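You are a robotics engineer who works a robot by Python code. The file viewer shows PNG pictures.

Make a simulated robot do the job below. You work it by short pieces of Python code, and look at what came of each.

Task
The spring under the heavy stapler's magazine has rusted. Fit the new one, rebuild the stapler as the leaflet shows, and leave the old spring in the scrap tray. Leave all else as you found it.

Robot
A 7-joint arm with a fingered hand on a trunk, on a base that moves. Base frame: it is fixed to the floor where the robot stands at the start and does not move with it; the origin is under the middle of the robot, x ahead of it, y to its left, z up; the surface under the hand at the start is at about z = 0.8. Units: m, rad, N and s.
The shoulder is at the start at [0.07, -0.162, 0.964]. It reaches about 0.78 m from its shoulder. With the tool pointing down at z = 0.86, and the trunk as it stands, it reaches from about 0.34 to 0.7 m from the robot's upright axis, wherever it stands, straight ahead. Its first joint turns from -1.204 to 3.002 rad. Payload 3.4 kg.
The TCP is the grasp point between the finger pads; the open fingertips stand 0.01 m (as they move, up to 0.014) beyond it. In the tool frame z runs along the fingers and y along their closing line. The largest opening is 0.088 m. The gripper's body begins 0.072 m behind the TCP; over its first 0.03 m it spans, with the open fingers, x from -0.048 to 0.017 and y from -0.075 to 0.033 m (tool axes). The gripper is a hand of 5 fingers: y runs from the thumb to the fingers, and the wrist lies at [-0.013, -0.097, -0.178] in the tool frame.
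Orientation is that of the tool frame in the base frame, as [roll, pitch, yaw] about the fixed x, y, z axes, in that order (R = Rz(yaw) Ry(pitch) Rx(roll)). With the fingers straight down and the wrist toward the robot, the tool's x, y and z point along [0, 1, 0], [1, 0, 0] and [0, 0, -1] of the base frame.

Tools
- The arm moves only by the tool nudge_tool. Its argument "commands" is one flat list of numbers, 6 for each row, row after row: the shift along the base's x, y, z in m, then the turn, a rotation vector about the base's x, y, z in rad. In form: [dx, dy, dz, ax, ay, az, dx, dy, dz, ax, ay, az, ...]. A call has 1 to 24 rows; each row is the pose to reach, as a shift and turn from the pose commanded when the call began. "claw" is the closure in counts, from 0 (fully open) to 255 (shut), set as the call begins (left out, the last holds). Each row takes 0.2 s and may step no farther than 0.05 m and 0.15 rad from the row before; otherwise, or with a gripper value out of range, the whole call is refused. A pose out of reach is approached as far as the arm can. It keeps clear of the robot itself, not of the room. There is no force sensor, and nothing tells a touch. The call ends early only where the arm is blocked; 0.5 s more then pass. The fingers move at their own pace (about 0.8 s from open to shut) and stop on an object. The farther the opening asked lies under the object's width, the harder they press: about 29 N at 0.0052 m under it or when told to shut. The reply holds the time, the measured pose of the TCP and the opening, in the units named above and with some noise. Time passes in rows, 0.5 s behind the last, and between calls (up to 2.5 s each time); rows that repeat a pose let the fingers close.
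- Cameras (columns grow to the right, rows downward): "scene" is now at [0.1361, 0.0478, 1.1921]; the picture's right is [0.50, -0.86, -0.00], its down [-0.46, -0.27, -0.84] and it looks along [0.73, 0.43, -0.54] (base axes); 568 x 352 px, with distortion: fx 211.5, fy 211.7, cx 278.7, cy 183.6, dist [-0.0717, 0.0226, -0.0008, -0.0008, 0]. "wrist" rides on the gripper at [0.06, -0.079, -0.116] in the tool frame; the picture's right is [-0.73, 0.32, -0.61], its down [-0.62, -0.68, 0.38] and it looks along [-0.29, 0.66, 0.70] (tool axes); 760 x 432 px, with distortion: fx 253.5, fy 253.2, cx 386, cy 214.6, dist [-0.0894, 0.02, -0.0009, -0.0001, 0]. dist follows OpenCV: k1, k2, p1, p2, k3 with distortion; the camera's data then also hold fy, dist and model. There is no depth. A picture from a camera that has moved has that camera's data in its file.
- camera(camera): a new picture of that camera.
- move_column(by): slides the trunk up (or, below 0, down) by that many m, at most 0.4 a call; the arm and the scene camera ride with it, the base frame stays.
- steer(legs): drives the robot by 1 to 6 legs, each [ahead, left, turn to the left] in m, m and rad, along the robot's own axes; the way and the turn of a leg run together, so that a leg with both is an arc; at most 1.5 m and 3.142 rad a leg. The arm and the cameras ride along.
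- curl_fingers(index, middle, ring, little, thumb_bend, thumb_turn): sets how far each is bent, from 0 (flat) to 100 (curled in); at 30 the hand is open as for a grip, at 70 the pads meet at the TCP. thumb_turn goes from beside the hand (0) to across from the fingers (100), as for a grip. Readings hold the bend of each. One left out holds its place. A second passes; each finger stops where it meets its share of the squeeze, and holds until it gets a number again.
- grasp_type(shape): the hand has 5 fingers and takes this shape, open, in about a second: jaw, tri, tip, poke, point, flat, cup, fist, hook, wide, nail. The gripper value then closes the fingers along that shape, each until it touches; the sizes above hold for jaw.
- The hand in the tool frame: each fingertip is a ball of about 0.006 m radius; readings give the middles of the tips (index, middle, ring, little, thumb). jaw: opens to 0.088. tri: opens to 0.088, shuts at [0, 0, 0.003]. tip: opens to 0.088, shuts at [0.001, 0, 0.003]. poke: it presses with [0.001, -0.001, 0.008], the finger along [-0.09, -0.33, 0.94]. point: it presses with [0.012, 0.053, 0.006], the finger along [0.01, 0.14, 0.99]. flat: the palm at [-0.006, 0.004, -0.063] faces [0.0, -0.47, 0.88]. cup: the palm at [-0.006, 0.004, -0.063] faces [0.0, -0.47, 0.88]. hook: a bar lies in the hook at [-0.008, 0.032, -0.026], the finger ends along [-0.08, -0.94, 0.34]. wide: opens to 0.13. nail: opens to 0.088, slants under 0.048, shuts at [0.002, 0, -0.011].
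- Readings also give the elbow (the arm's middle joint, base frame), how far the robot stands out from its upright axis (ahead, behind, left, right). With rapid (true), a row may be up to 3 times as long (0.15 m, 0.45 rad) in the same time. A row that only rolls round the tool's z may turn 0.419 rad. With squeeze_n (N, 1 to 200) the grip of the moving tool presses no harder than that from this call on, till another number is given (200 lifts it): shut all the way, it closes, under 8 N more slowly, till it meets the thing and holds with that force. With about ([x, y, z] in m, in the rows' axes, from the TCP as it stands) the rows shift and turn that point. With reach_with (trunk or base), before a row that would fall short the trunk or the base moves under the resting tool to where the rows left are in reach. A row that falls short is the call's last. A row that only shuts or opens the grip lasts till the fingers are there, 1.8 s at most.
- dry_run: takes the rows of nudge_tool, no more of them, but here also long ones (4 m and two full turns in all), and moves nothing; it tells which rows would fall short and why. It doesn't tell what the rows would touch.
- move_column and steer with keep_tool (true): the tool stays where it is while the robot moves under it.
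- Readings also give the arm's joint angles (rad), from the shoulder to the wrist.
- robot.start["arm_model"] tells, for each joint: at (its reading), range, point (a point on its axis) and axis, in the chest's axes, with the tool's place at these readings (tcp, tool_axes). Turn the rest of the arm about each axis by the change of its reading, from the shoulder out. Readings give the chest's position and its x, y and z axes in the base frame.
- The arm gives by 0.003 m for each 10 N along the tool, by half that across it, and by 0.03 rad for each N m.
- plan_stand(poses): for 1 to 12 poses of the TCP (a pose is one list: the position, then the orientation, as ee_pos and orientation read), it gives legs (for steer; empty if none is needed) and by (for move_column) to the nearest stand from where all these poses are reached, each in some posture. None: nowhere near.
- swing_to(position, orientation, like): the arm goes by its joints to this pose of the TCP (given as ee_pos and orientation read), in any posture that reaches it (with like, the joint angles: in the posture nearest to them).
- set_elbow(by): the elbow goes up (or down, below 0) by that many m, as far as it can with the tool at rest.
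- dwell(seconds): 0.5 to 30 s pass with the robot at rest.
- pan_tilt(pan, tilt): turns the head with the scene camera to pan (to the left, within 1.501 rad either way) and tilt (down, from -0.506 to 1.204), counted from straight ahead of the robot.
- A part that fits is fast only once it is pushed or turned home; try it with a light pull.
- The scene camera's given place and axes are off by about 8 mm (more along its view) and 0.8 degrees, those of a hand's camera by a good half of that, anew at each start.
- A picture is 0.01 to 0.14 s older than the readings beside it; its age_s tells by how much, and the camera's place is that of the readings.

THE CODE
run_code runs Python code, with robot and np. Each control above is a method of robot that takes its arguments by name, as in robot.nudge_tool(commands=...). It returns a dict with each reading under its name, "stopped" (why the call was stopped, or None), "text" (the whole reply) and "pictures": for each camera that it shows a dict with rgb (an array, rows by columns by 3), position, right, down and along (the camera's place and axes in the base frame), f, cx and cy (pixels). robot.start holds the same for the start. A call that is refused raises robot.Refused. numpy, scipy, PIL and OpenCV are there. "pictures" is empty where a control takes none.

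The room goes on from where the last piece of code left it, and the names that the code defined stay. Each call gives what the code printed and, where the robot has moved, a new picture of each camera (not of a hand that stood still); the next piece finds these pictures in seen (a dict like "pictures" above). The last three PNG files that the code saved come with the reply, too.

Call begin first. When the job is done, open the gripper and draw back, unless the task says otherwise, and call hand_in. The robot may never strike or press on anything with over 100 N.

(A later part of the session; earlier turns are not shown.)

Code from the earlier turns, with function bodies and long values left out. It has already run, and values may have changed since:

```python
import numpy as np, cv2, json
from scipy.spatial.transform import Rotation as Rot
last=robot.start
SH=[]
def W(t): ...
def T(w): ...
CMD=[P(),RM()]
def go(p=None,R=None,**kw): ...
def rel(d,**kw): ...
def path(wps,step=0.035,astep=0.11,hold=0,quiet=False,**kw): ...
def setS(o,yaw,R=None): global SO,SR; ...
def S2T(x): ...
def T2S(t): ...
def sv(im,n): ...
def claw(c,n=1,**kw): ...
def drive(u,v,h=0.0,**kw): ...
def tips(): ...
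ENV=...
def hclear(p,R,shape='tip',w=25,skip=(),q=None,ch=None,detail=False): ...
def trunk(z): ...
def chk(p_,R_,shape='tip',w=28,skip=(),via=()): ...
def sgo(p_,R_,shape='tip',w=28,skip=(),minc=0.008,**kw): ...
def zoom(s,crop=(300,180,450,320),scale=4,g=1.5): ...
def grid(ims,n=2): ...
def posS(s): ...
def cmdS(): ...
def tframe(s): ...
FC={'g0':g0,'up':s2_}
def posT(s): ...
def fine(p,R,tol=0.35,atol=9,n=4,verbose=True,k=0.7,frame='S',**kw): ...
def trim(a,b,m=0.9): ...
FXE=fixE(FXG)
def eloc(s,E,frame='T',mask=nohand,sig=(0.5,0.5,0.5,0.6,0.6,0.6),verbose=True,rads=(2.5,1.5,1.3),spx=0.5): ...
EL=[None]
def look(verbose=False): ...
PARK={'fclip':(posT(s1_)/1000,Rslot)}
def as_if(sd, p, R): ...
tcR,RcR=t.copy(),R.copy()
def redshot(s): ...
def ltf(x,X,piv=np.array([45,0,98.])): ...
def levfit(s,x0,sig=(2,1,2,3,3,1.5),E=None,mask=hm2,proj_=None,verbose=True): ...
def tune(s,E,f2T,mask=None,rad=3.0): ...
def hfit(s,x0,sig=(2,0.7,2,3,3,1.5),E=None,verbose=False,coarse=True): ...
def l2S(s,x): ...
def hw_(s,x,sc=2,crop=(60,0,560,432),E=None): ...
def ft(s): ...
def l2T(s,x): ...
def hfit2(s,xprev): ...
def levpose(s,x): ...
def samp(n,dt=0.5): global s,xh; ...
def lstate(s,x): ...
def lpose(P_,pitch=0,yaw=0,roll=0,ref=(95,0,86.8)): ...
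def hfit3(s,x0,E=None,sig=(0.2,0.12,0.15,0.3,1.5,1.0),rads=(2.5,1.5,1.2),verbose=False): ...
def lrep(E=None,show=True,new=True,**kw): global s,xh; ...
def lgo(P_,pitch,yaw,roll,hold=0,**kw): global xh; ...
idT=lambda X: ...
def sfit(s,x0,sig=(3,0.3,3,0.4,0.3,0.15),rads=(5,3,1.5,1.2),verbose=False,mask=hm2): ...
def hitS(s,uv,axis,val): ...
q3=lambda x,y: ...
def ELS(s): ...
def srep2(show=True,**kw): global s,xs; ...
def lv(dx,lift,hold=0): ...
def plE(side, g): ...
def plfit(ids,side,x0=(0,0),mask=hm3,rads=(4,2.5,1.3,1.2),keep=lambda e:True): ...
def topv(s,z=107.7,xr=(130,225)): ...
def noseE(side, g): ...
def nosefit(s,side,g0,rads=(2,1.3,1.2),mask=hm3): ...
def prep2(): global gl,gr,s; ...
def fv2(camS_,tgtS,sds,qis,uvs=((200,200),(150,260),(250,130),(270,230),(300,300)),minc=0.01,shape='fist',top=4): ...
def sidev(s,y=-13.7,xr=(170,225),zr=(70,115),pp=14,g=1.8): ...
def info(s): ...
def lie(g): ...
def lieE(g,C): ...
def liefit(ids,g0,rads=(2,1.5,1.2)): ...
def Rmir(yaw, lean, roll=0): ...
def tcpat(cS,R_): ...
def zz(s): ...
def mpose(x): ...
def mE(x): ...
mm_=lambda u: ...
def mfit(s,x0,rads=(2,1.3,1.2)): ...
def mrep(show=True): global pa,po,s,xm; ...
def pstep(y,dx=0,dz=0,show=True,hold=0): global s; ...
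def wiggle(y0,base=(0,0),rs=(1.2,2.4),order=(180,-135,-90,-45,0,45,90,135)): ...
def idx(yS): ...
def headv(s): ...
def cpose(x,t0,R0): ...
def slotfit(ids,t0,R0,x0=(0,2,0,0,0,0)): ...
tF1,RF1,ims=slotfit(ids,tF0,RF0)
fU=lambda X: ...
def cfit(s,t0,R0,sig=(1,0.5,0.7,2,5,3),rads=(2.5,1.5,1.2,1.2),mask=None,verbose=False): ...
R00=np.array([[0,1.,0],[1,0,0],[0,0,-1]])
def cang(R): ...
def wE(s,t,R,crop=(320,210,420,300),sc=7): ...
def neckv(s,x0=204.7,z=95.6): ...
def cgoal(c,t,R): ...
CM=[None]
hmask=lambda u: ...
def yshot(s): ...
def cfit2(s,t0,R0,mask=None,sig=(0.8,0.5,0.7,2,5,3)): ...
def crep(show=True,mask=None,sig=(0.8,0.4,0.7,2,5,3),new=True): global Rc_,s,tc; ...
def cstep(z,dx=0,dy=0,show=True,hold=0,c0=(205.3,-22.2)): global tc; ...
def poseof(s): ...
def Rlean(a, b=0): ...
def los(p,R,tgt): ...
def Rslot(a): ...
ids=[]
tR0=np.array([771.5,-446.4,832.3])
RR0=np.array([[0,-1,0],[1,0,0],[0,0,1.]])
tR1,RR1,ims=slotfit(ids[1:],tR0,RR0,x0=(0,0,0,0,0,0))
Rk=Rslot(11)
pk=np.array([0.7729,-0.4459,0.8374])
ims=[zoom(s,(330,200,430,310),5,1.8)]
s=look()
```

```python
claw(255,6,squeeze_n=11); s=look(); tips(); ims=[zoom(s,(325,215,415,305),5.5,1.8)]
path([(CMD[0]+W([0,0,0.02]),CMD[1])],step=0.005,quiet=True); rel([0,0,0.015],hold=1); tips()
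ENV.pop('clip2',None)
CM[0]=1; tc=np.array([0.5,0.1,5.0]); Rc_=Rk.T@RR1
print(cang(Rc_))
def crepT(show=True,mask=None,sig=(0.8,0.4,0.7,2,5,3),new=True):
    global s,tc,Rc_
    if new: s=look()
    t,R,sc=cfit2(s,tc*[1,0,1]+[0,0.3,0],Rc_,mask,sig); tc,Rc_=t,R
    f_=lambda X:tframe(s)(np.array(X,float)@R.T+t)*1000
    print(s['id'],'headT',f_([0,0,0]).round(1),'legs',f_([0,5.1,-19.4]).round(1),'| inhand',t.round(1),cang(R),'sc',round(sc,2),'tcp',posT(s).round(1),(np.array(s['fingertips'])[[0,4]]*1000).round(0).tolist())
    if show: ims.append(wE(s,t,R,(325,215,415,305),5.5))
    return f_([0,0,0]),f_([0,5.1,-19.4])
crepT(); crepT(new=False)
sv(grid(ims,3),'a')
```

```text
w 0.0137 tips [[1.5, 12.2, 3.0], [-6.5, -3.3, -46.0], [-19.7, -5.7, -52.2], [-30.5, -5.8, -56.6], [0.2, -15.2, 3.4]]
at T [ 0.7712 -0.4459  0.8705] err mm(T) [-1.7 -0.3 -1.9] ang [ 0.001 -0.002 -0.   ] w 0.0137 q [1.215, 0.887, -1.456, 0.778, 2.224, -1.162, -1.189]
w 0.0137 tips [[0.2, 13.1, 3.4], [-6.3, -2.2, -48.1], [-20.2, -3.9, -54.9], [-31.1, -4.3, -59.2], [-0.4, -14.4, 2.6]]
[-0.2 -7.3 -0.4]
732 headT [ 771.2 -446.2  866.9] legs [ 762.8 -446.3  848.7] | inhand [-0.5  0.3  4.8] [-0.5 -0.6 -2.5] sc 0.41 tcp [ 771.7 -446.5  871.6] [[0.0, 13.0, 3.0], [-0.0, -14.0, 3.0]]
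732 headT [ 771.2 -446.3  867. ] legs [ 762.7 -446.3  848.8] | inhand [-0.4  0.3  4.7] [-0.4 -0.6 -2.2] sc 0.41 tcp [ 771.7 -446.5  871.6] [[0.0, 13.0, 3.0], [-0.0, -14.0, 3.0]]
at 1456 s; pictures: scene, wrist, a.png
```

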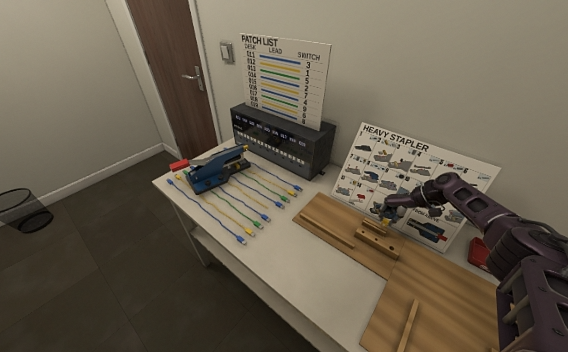

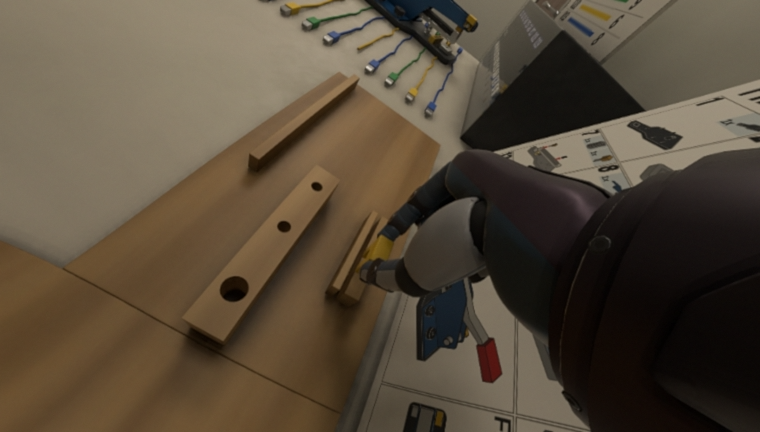

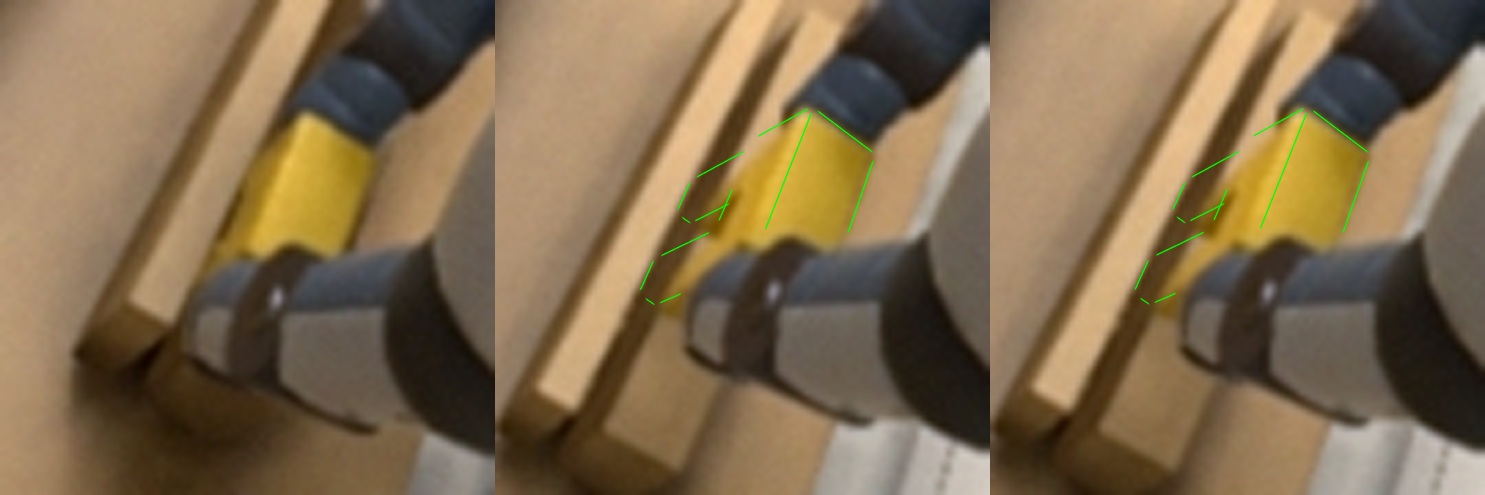

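```python
def yshot(s):
    im=s['rgb'].astype(float); m=np.clip(((im[...,1]-im[...,2])/(im[...,1]+im[...,2]+8)-0.3)/0.2,0,1)
    return m
sgo([0.74,-0.42,0.90],Rk,'tip',20); sgo([0.62,-0.36,0.90],Rk,'tip',20,hold=1)
EL[0]=None; ims=[]; tc=np.array([0.8,0.3,4.8]); Rc_=Rot.from_rotvec(np.radians([0,-10,0])).as_matrix()@R00
crepT(); crepT(new=False); crepT()
sv(grid(ims+[zoom(s,(325,215,415,305),5.5,1.8)],2),'a')
```

```text
at T [ 0.739  -0.4199  0.9008] err mm(T) [-1.   0.1  0.8] ang [-0.001 -0.005 -0.002] w 0.0137 q [1.265, 0.991, -1.478, 1.121, 2.133, -1.052, -0.941]
at T [ 0.6208 -0.359   0.9009] err mm(T) [0.8 1.  0.9] ang [ 0.001 -0.003 -0.002] w 0.0137 q [1.326, 1.042, -1.646, 1.698, 1.827, -0.733, -0.38]
733 headT [ 620.6 -359.9  896.4] legs [ 616.7 -359.6  876.7] | inhand [-0.3 -0.4  4. ] [ -0.5 -14.3   2.8] sc 0.35 tcp [ 621.1 -359.5  900.4] [[0.0, 13.0, 3.0], [-0.0, -14.0, 3.0]]
733 headT [ 620.5 -360.1  896.7] legs [ 616.7 -359.6  877. ] | inhand [-0.1 -0.6  3.7] [ -1.2 -14.6   2.5] sc 0.34 tcp [ 621.1 -359.5  900.4] [[0.0, 13.0, 3.0], [-0.0, -14.0, 3.0]]
734 headT [ 620.5 -360.2  896.9] legs [ 616.7 -359.6  877.2] | inhand [-0.1 -0.7  3.6] [ -1.5 -14.6   2. ] sc 0.3 tcp [ 621.  -359.5  900.4] [[0.0, 13.0, 3.0], [-0.0, -14.0, 3.0]]
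at 1458 s; pictures: scene, wrist, a.png
```

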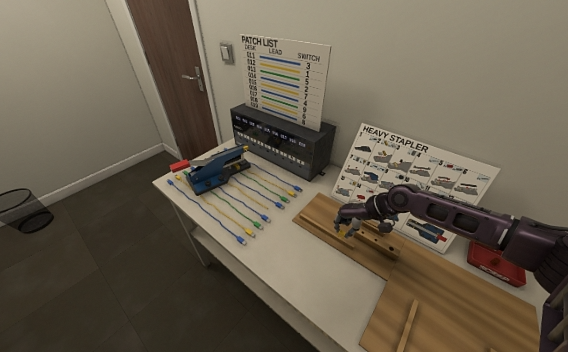

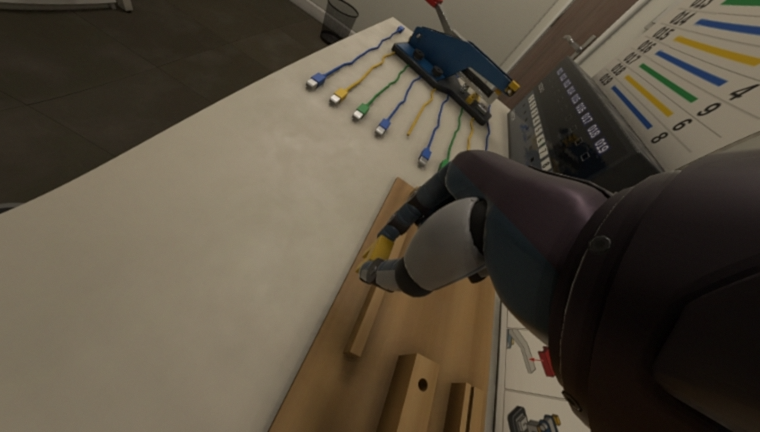

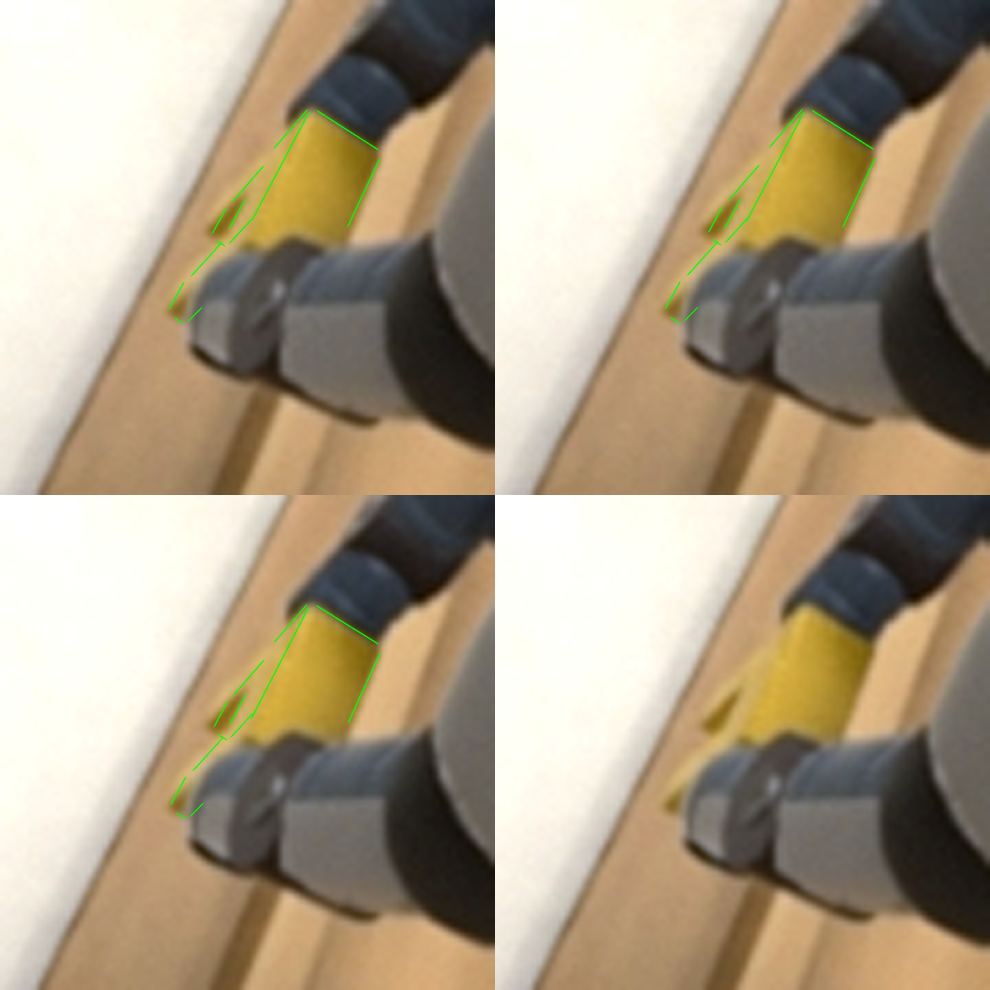

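```python
sgo([0.55,-0.36,0.87],Rk,'tip',20,hold=1)
def yshot(s):
    im=s['rgb'].astype(float); m=np.clip(((im[...,0]-im[...,2])/(im[...,0]+im[...,2]+8)-0.15)/0.2,0,1)
    return m
ims=[]; tc=np.array([0.5,0.3,4.8]); Rc_=Rot.from_rotvec(np.radians([0,-10,0])).as_matrix()@R00
crepT(); crepT(new=False); crepT()
sv(grid(ims+[zoom(s,(325,215,415,305),5.5,1.2)],2),'a')
```

```text
at T [ 0.551  -0.3587  0.8702] err mm(T) [1.  1.3 0.2] ang [ 0.001 -0.003 -0.002] w 0.0131 q [1.271, 1.059, -1.731, 1.941, 1.482, -0.588, -0.024]
735 headT [ 550.1 -359.7  865.6] legs [ 545.5 -359.2  846. ] | inhand [0.2 0.4 4.3] [ -0.7 -12.5   3.6] sc 0.49 tcp [ 551.1 -360.1  869.7] [[0.0, 14.0, 4.0], [1.0, -13.0, 3.0]]
735 headT [ 550.  -359.9  865.8] legs [ 545.5 -359.3  846.3] | inhand [0.3 0.3 4. ] [ -1.1 -12.5   3. ] sc 0.49 tcp [ 551.1 -360.1  869.7] [[0.0, 14.0, 4.0], [1.0, -13.0, 3.0]]
736 headT [ 550.  -359.8  865.8] legs [ 545.5 -359.2  846.3] | inhand [0.4 0.2 3.9] [ -1.1 -12.6   3.5] sc 0.49 tcp [ 551.1 -360.   869.6] [[0.0, 14.0, 4.0], [1.0, -13.0, 3.0]]
at 1459 s; pictures: scene, wrist, a.png
```

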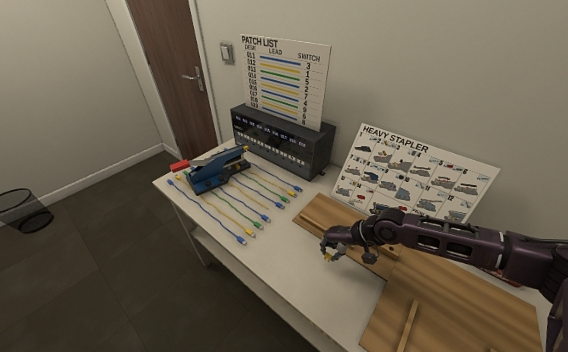

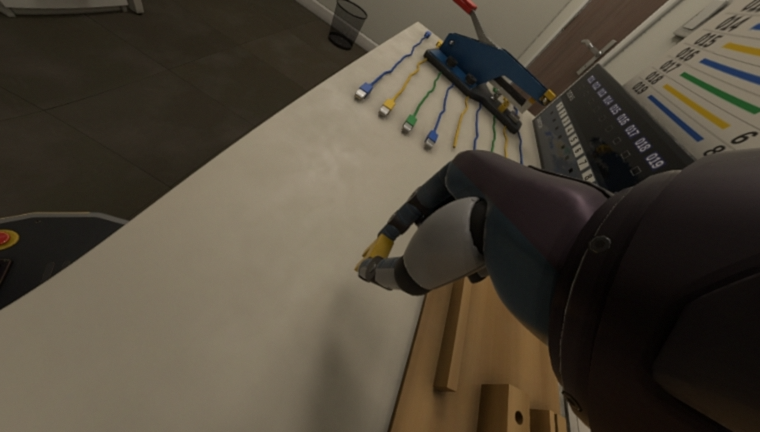

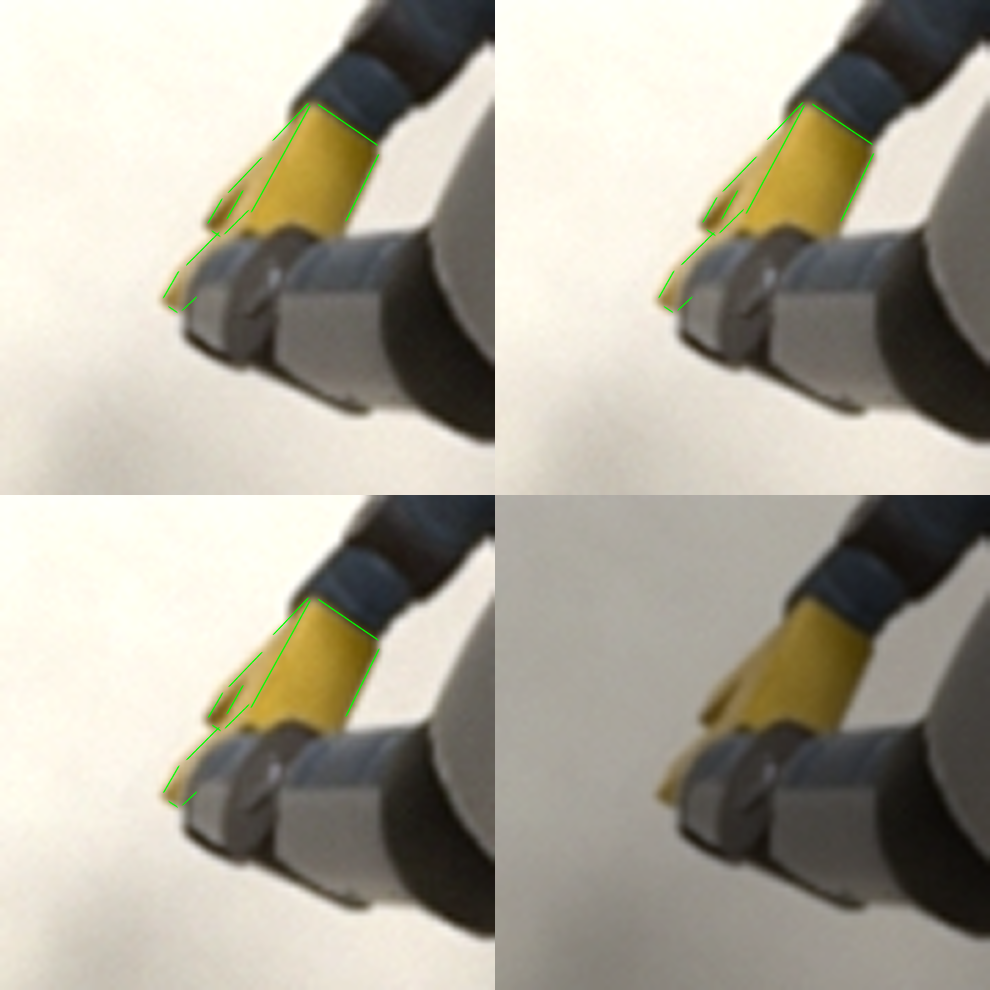

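```python
tc=np.array([0.3,0.3,4.3]); Rc_=Rot.from_rotvec(np.radians([-0.8,-12.5,2.5])).as_matrix()@R00
tcx,Rcx=tc.copy(),Rc_.copy()
def cgoalT(c,t,R): Rt=RR0@R.T; return np.array(c)/1000-Rt@t/1000,Rt
EL[0]=lambda s:eloc(s,FXE,verbose=False)
sgo([0.62,-0.38,0.91],Rk,'tip',20)
p_,R_=cgoalT([733,-430,885],tcx,Rcx); sgo(p_,R_,'tip',20)
p_,R_=cgoalT([731,-430,862],tcx,Rcx); sgo(p_,R_,'tip',20); s=fine(p_,R_,tol=0.5,n=3,frame='T')
ims=[wE(s,tcx,Rcx,(325,215,415,305),5.5)]
p_,R_=cgoalT([730,-430,850.5],tcx,Rcx); s=fine(p_,R_,tol=0.5,n=2,frame='T')
ims.append(wE(s,tcx,Rcx,(325,215,415,305),5.5)); ims.append(zoom(s,(325,215,415,305),5.5)); tips()
sv(grid(ims,3),'a')
```

```text
at T [ 0.6189 -0.3802  0.9078] err mm(T) [-1.1 -0.2 -2.2] ang [ 0.001 -0.003 -0.002] w 0.0126 q [1.316, 1.114, -1.618, 1.749, 1.838, -0.757, -0.401]
at T [ 0.7339 -0.4314  0.8872] err mm(T) [-0.3 -1.2 -1.9] ang [ 0.005 -0.     0.001] w 0.0119 q [1.248, 0.981, -1.503, 1.068, 2.194, -1.094, -1.037]
at T [ 0.7323 -0.432   0.8648] err mm(T) [ 0.  -1.8 -1.3] ang [ 0.005 -0.002  0.001] w 0.0119 q [1.196, 0.962, -1.491, 1.038, 2.199, -1.065, -1.077]
 fine 737 n 85 errT [-0.75 -2.12 -0.67] [ 3.4 -3.4  0.9]
 fine 738 n 88 errT [ 0.4   0.71 -0.29] [ 3.3 -3.5  1. ]
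 fine 739 n 87 errT [-0.33  0.16  0.02] [ 3.  -3.4 -0. ]
 fine 740 n 84 errT [-0.09 -0.11 -0.42] [ 3.5 -3.6  0.1]
w 0.0129 tips [[-0.8, 14.2, 4.0], [-6.3, -2.2, -48.1], [-20.2, -3.9, -54.9], [-31.1, -4.3, -59.2], [1.2, -13.1, 3.1]]
at 1465 s; pictures: scene, wrist, a.png
```

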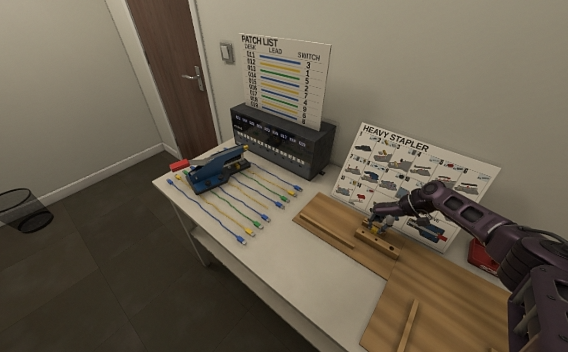

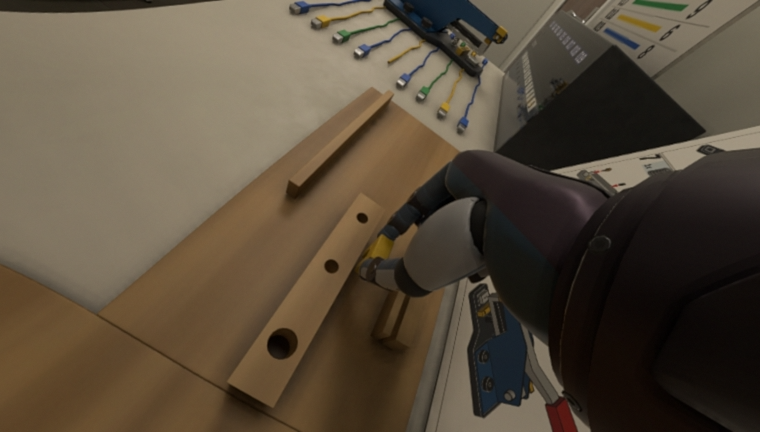

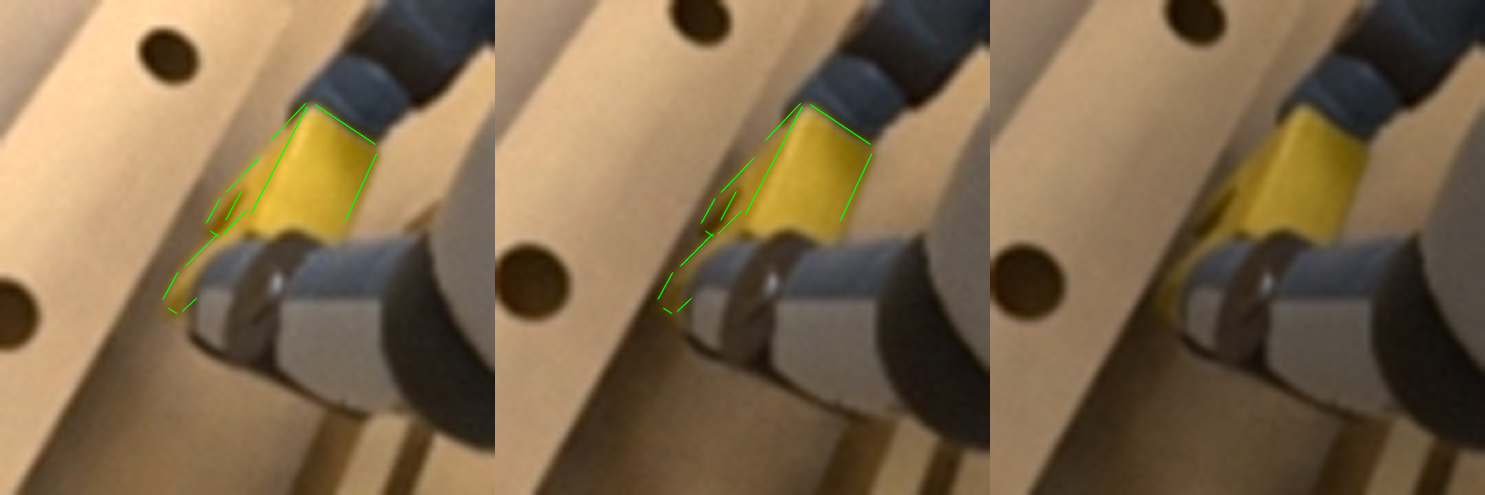

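```python
ims=[]
for u in (728,726.3,724.8):
    go(*cgoalT([u,-430,850.5],tcx,Rcx),quiet=True,hold=1); s=look(); print(u,(posT(s)-T(CMD[0])*1000).round(1),end=' '); tips()
    ims.append(wE(s,tcx,Rcx,(325,215,415,305),5.5))
sv(grid(ims,3),'a')
```

```text
728 [-0.2  0.4 -0.1] w 0.0137 tips [[-0.3, 13.0, 2.9], [-6.3, -2.2, -48.1], [-20.2, -3.9, -54.9], [-31.1, -4.3, -59.2], [-0.8, -12.1, 3.7]]
726.3 [ 0.6 -0.2  0. ] w 0.0137 tips [[-0.3, 13.0, 2.9], [-6.3, -2.2, -48.1], [-20.2, -3.9, -54.9], [-31.1, -4.3, -59.2], [-0.8, -12.1, 3.7]]
724.8 [0.3 0.8 0.1] w 0.0137 tips [[-0.3, 13.0, 2.9], [-6.3, -2.2, -48.1], [-20.2, -3.9, -54.9], [-31.1, -4.3, -59.2], [0.5, -15.1, 3.2]]
at 1466 s; pictures: scene, wrist, a.png
```

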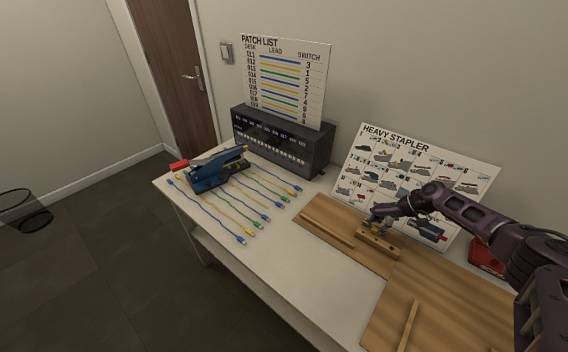

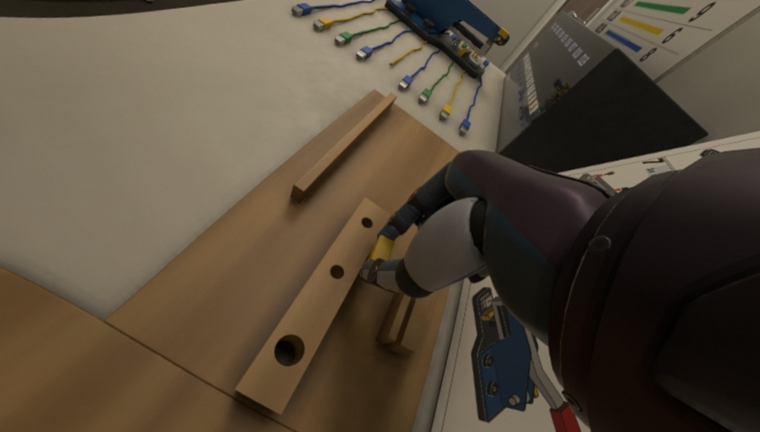

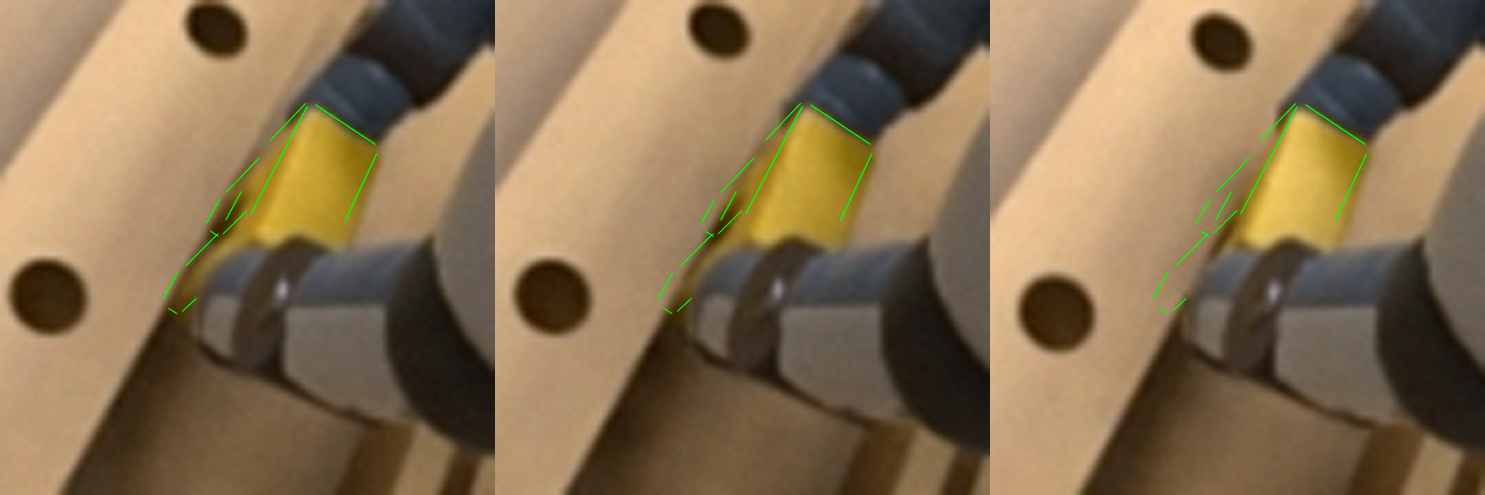

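```python
ims=[]
for u in (723.4,):
    go(*cgoalT([u,-430,850.5],tcx,Rcx),quiet=True,hold=1); s=look(); print(u,(posT(s)-T(CMD[0])*1000).round(1),end=' '); tips()
    ims.append(wE(s,tcx,Rcx,(325,215,415,305),5.5))
rel([0.005,0,0],quiet=True); rel([0,0,0.03],quiet=True); EL[0]=None
sgo([0.62,-0.37,0.90],Rk,'tip',20); sgo([0.55,-0.36,0.87],Rk,'tip',20,hold=2); s=look(); tips()
def swivel(a,t=tcx,R=Rcx,piv=np.array([0,0,2.0])):
    Q=Rot.from_rotvec(np.radians([0,-a,0])).as_matrix(); return piv+Q@(t-piv),Q@R
ims.append(zoom(s,(325,215,415,305),5.5,1.3))
for a in (6,10,14,18): ims.append(wE(s,*swivel(a),(325,215,415,305),5.5))
sv(grid(ims,3),'a')
```

```text
723.4 [ 0.5  0.8 -0.4] w 0.0129 tips [[-0.3, 13.0, 2.9], [-6.3, -2.2, -48.1], [-20.2, -3.9, -54.9], [-31.1, -4.3, -59.2], [0.5, -15.1, 3.2]]
at T [ 0.6217 -0.3686  0.8989] err mm(T) [ 1.7  1.4 -1.1] ang [ 0.004 -0.002  0.   ] w 0.013 q [1.354, 1.072, -1.682, 1.714, 1.859, -0.723, -0.41]
at T [ 0.5509 -0.3603  0.8689] err mm(T) [ 0.9 -0.3 -1.1] ang [ 0.004 -0.001  0.   ] w 0.0134 q [1.311, 1.061, -1.77, 1.944, 1.504, -0.576, -0.031]
w 0.0134 tips [[1.5, 13.0, 3.3], [-6.3, -2.2, -48.1], [-20.2, -3.9, -54.9], [-31.1, -4.3, -59.2], [1.1, -14.0, 3.3]]
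at 1470 s; pictures: scene, wrist, a.png
```

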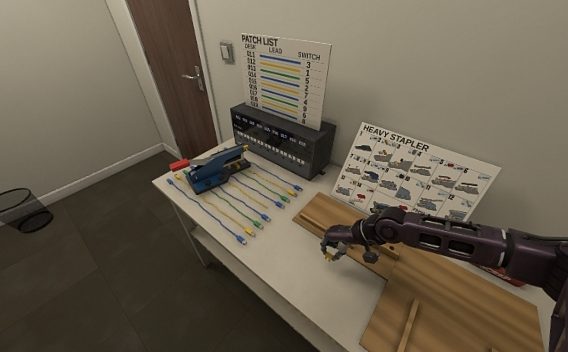

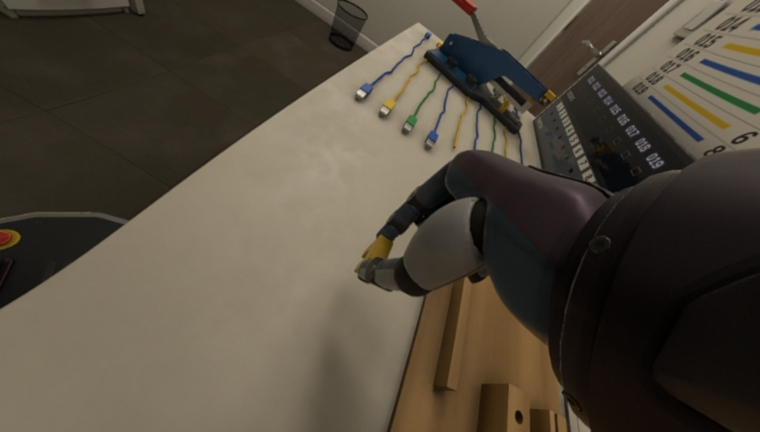

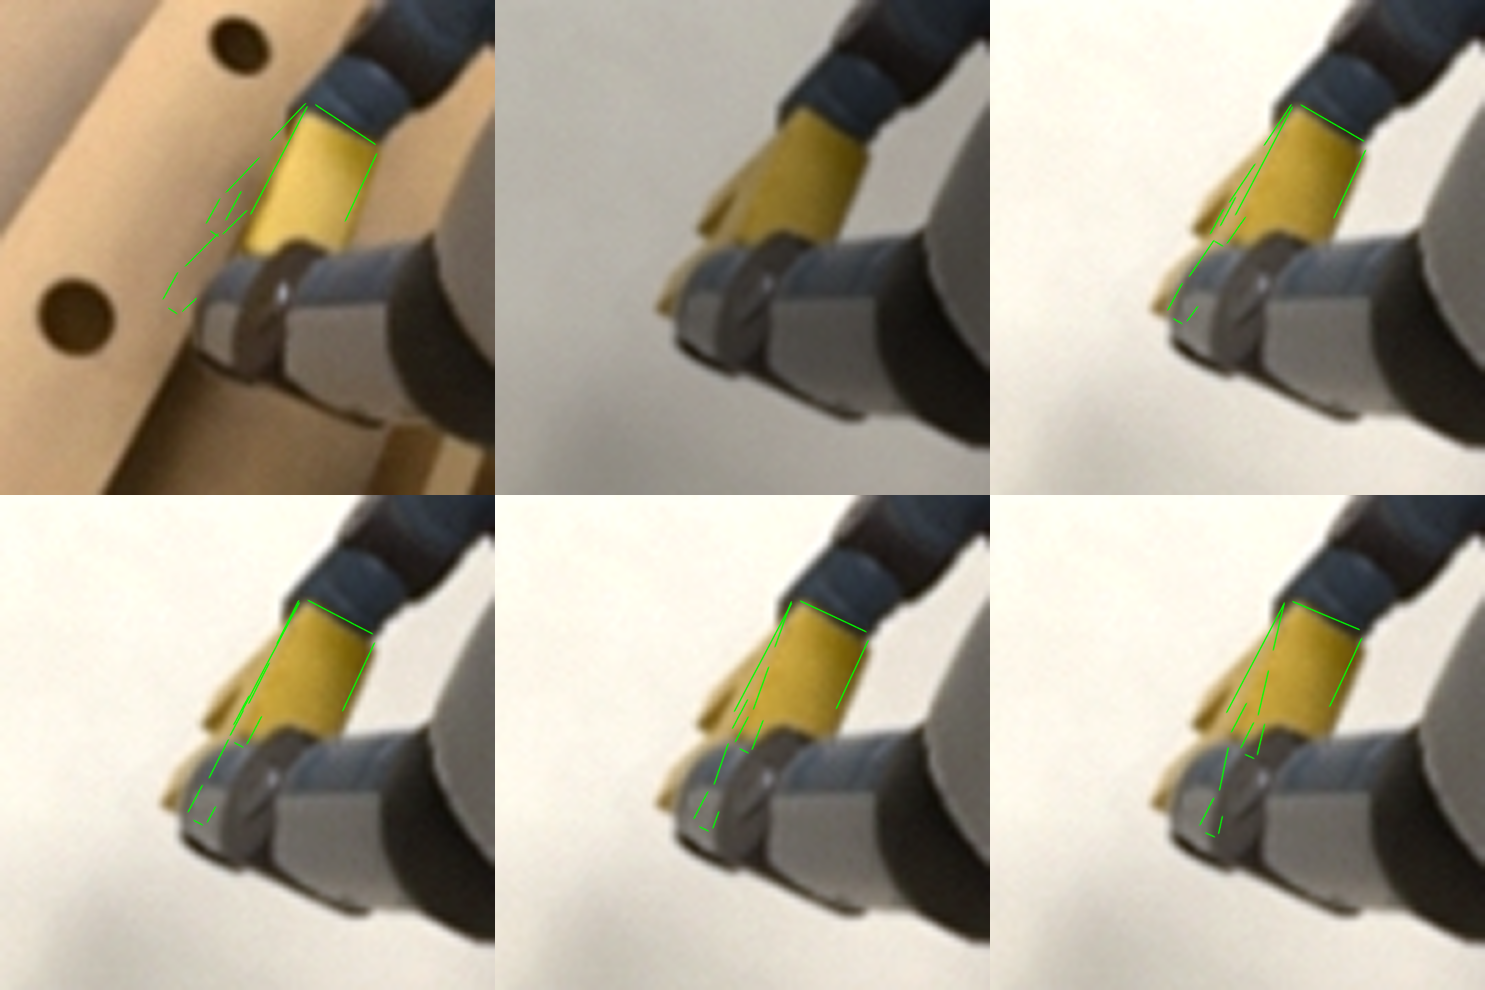

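```python
ims=[]; tc=tcx.copy(); Rc_=Rcx.copy(); crepT()
sgo([0.55,-0.36,0.87],Rslot(27),'tip',20,hold=6); crepT(); tips()
sv(grid(ims+[zoom(s,(325,215,415,305),5.5,1.3)],3),'a')
```

```text
746 headT [ 550.3 -361.4  864.9] legs [ 545.9 -360.7  845.4] | inhand [ 0.3 -0.7  4.1] [ -1.6 -12.9   1.5] sc 0.51 tcp [ 551.4 -360.7  868.8] [[2.0, 13.0, 3.0], [1.0, -14.0, 3.0]]
at T [ 0.5509 -0.3591  0.8695] err mm(T) [ 0.9  0.9 -0.5] ang [-0.001  0.003  0.002] w 0.0134 q [1.213, 1.018, -1.669, 1.717, 2.07, -0.703, -0.445]
747 headT [ 548.7 -359.7  866.5] legs [ 539.2 -359.1  848.9] | inhand [ 0.6 -0.7  4. ] [ -1.9 -13.8   0.4] sc 0.52 tcp [ 551.  -359.   869.8] [[2.0, 13.0, 3.0], [1.0, -14.0, 3.0]]
w 0.0134 tips [[1.5, 13.0, 3.3], [-6.3, -2.2, -48.1], [-20.2, -3.9, -54.9], [-31.1, -4.3, -59.2], [1.1, -14.0, 3.3]]
at 1472 s; pictures: scene, wrist, a.png
```

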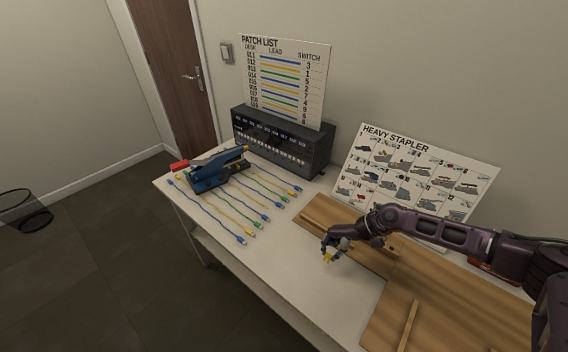

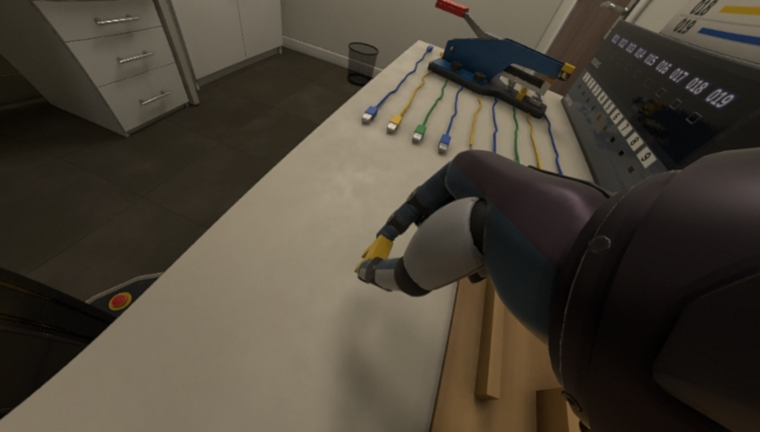

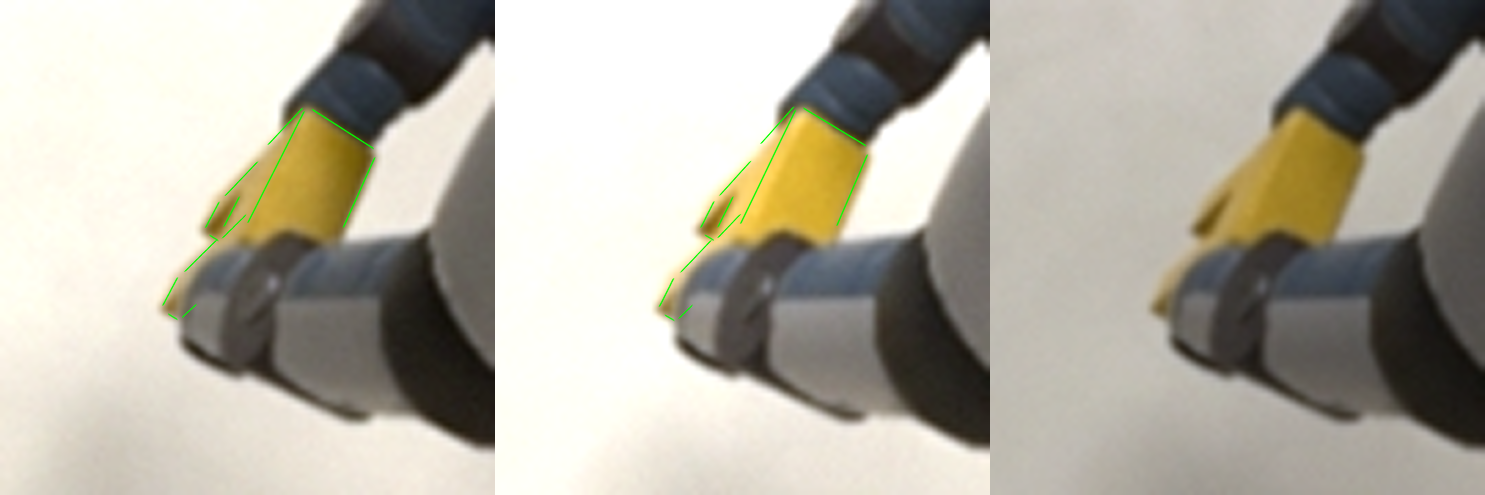

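```python
tcH,RcH=tc.copy(),Rc_.copy()
sgo([0.62,-0.35,1.0],Rslot(20),'tip',20)
drive(0.09,-0.5,0.68); drive(0.09,-0.5,0.0); trunk(1.25); tips()
Rr=Rlean(26)
p_,R_=as_if((0.0,0.30,0.0),S2T([-10,-70,190]),Rr); print(p_,chk(p_,R_,'tip',20))
sgo(p_,R_,'tip',20); tips(); drive(0.0,0.30,0.0); tips()
sgo(S2T([-32,-60,150]),Rr,'tip',20,hold=1)
ims=[]; crep(); sv(grid(ims+[zoom(s,(325,215,415,305),5.5,1.3)],2),'a')
```

```text
at T [ 0.6199 -0.3488  1.0006] err mm(T) [-0.1  1.2  0.6] ang [ 0.002 -0.001 -0.003] w 0.0134 q [1.531, 1.031, -1.593, 1.641, 2.082, -0.995, -0.34]
base [ 0.089 -0.502  0.68 ] stopped None tcp [ 0.5716 -0.3226  1.0008]
base [ 0.089 -0.498 -0.015] stopped None tcp [ 0.5751 -0.6723  1.0009]
chest 1.2495 tcp [ 0.5755 -0.6721  1.0617] None
w 0.0135 tips [[1.5, 13.0, 3.3], [-6.3, -2.2, -48.1], [-20.2, -3.9, -54.9], [-31.1, -4.3, -59.2], [0.8, -13.9, 2.6]]
[ 0.6141 -0.6302  0.99  ] ((np.float64(0.16319204573033738), 'rail1'), np.float64(0.4773454057985329), array([ 1.3472,  0.9559, -1.6691,  2.008 ,  0.6386, -0.9166,  1.7992]))
at T [ 0.6149 -0.6294  0.991 ] err mm(T) [0.7 0.8 1. ] ang [-0.005 -0.002 -0.005] w 0.013 q [1.344, 0.953, -1.655, 2.019, 0.637, -0.939, 1.801]
w 0.013 tips [[1.5, 13.0, 3.3], [-6.3, -2.2, -48.1], [-20.2, -3.9, -54.9], [-31.1, -4.3, -59.2], [-0.3, -14.4, 3.0]]
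base [-0.004  0.279 -0.001] stopped None tcp [0.525  0.1548 0.9908]
w 0.0135 tips [[1.5, 13.0, 3.3], [-6.3, -2.2, -48.1], [-20.2, -3.9, -54.9], [-31.1, -4.3, -59.2], [1.2, -13.8, 3.7]]
at T [0.5094 0.1912 0.9505] err mm(T) [0.9 0.6 0.5] ang [-0.003 -0.002 -0.006] w 0.0135 q [1.218, 0.853, -1.651, 2.023, 0.463, -1.002, 1.929]
748 head [-31.3 -58.  146.5] legs [-30.5 -49.  129. ] ang [16.4 -2.5  0.5] | inhand [-0.3 -0.8  4. ] [-2.1 -9.5 -1.3] sc 0.53 tcp-cmd [1.5 0.5 0.3] [[2.0, 13.0, 3.0], [1.0, -14.0, 4.0]]
at 1488 s; pictures: scene, wrist, a.png
```

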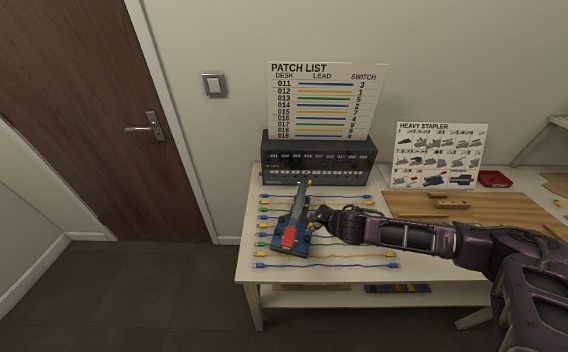

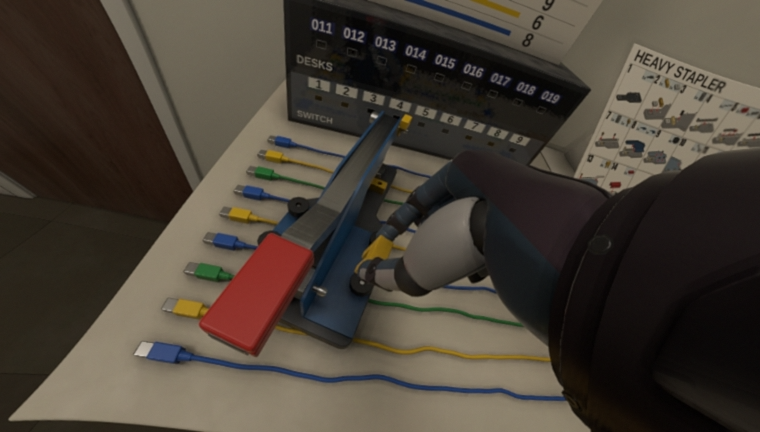

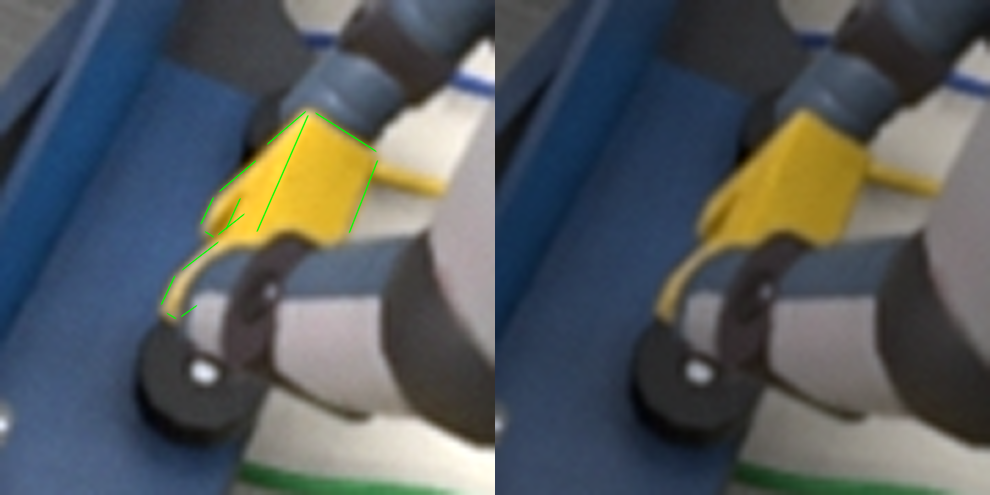

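```python
t0_=np.array([0.1,-0.4,4.3]); R0_=Rot.from_rotvec(np.radians([-1.8,-11,0])).as_matrix()@R00
tcx,Rcx=swivel(13.5,t0_,R0_,np.array([0.6,-0.4,2.5])); print(tcx,cang(Rcx))
p_,R_=cgoal([-32.6,-36,100],tcx,Rcx); print(SR.T@R_); sgo(p_,R_,'tip',20); s=fine(p_,R_,tol=0.5,n=2)
ims=[]; tc,Rc_=t0_.copy(),R0_.copy(); crep(new=False)
p_,R_=cgoal([-32.6,-29,84],tcx,Rcx); print(hclear(p_,R_,'tip',20,detail=True)); s=fine(p_,R_,tol=0.4,n=3); crep(new=False)
ims.append(zoom(s,(325,215,415,305),5.5,1.6))
sv(grid(ims,3),'a')
```

```text
[-0.3064 -0.4     4.1335] [ -1.8 -24.5  -0.2]
[[ 0.0102  0.9995 -0.0297]
 [ 0.91    0.003   0.4147]
 [ 0.4145 -0.0312 -0.9095]]
at T [0.514  0.2121 0.9039] err mm(T) [-0.3 -0.4  0. ] ang [ 0.    -0.001 -0.   ] w 0.0135 q [1.159, 0.74, -1.693, 1.888, 0.415, -0.969, 1.957]
 fine 749 n 200 errS [ 0.41 -0.24  0.35] [ 1.2  0.1 -0.7]
749 head [-32.5 -36.  100.4] legs [-32.1 -28.1  82.3] ang [13.2 -0.7 -1.7] | inhand [-0.1 -0.7  4.2] [ -2.8 -11.3   1. ] sc 0.51 tcp-cmd [ 0.4 -0.2  0.3] [[2.0, 13.0, 3.0], [1.0, -14.0, 4.0]]
{'plR': np.float64(11.0), 'lever': np.float64(15.0), 'mag': np.float64(21.5), 'plL': np.float64(35.7)}
 fine 750 n 176 errS [-0.33 -0.77 -0.13] [ 1.  -1.  -0.3]
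 fine 751 n 189 errS [1.32 0.66 0.17] [ 0.4 -0.1 -1.2]
 fine 752 n 173 errS [ 0.29 -0.44  0.89] [ 1.4 -1.   0. ]
752 head [-32.7 -29.4  84.9] legs [-32.4 -21.7  66.7] ang [12.4 -0.7 -0.5] | inhand [-0.3 -0.7  4.1] [ -2.5 -12.2  -0.1] sc 0.46 tcp-cmd [ 0.3 -0.4  0.9] [[2.0, 13.0, 3.0], [1.0, -14.0, 4.0]]
at 1491 s; pictures: scene, wrist, a.png
```

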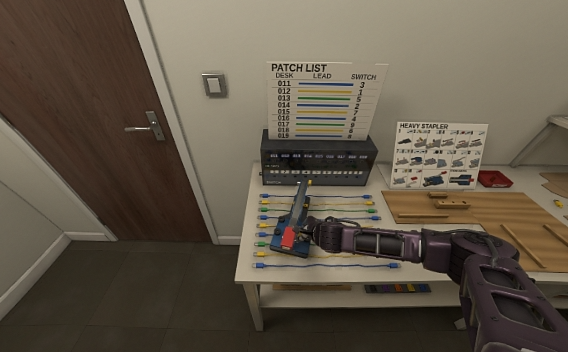

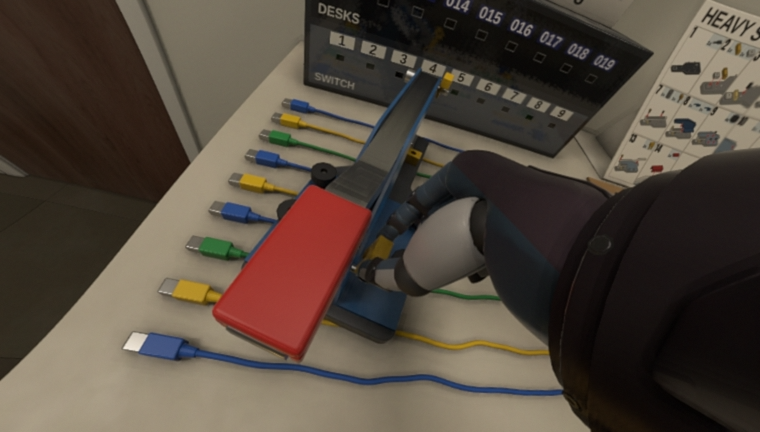

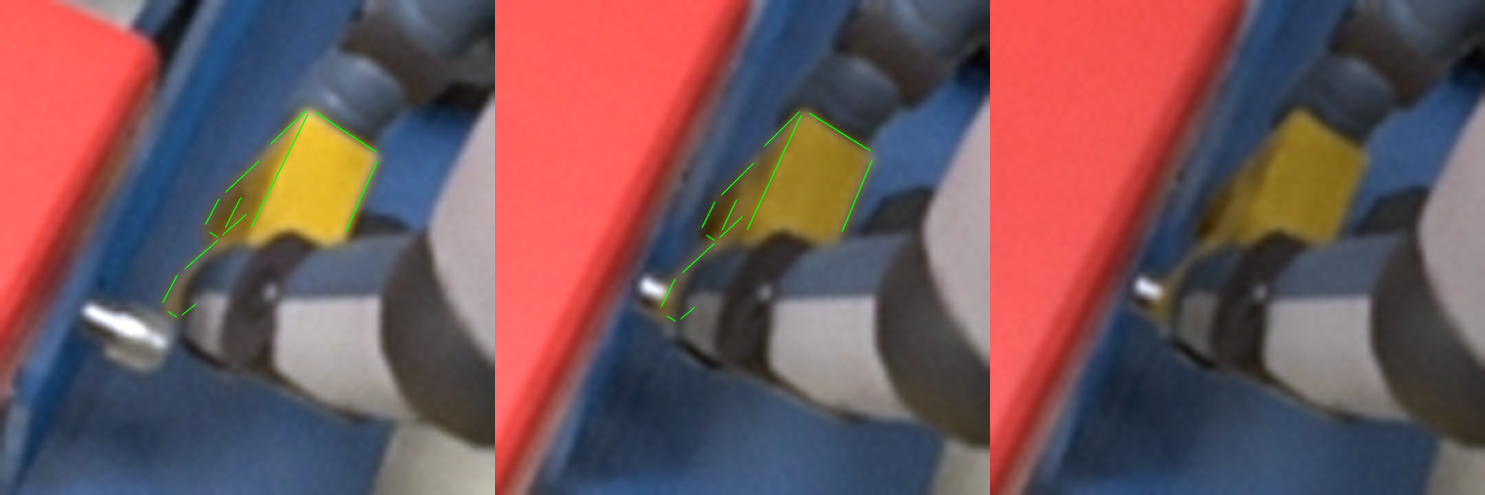

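```python
sv(neckv(SH[749],-32,52.6),'b')
HT=np.array([trim((10,5.1,5.9),(10,-5.1,5.9)),trim((10,-5.1,5.9),(-5,-5.1,5.9))],float)
def rstep(y,z,x=-32.6,hold=1,show=True):
    global s
    go(*cgoal([x,y,z],tcx,Rcx),quiet=True,hold=hold); s=look()
    hc_=T2S(tframe(s)(tcx[None]))[0]
    print(s['id'],'cmd',(x,y,z),'head(if rigid)',hc_.round(1),'tcp-cmd',(posS(s)-cmdS()).round(1),'n',s['n'],(np.array(s['fingertips'])[[0,4]]*1000).round(0).tolist())
    if show: ims.append(wE(s,tcx,Rcx,(325,215,415,305),5.5))
    return hc_
ims=[]
rstep(-28,80.5); rstep(-25,80.5); rstep(-23,80.5)
sv(grid(ims,3),'a')
```

```text
753 cmd (-32.6, -28, 80.5) head(if rigid) [-32.7 -28.5  81.1] tcp-cmd [-0.1 -0.5  0.6] n 175 [[2.0, 13.0, 3.0], [-0.0, -14.0, 3.0]]
754 cmd (-32.6, -25, 80.5) head(if rigid) [-31.8 -26.1  80.5] tcp-cmd [ 0.8 -1.1  0. ] n 179 [[2.0, 13.0, 3.0], [1.0, -14.0, 3.0]]
755 cmd (-32.6, -23, 80.5) head(if rigid) [-32.4 -24.2  81.5] tcp-cmd [ 0.2 -1.2  1. ] n 184 [[2.0, 13.0, 3.0], [1.0, -14.0, 3.0]]
at 1493 s; pictures: scene, wrist, b.png, a.png
```

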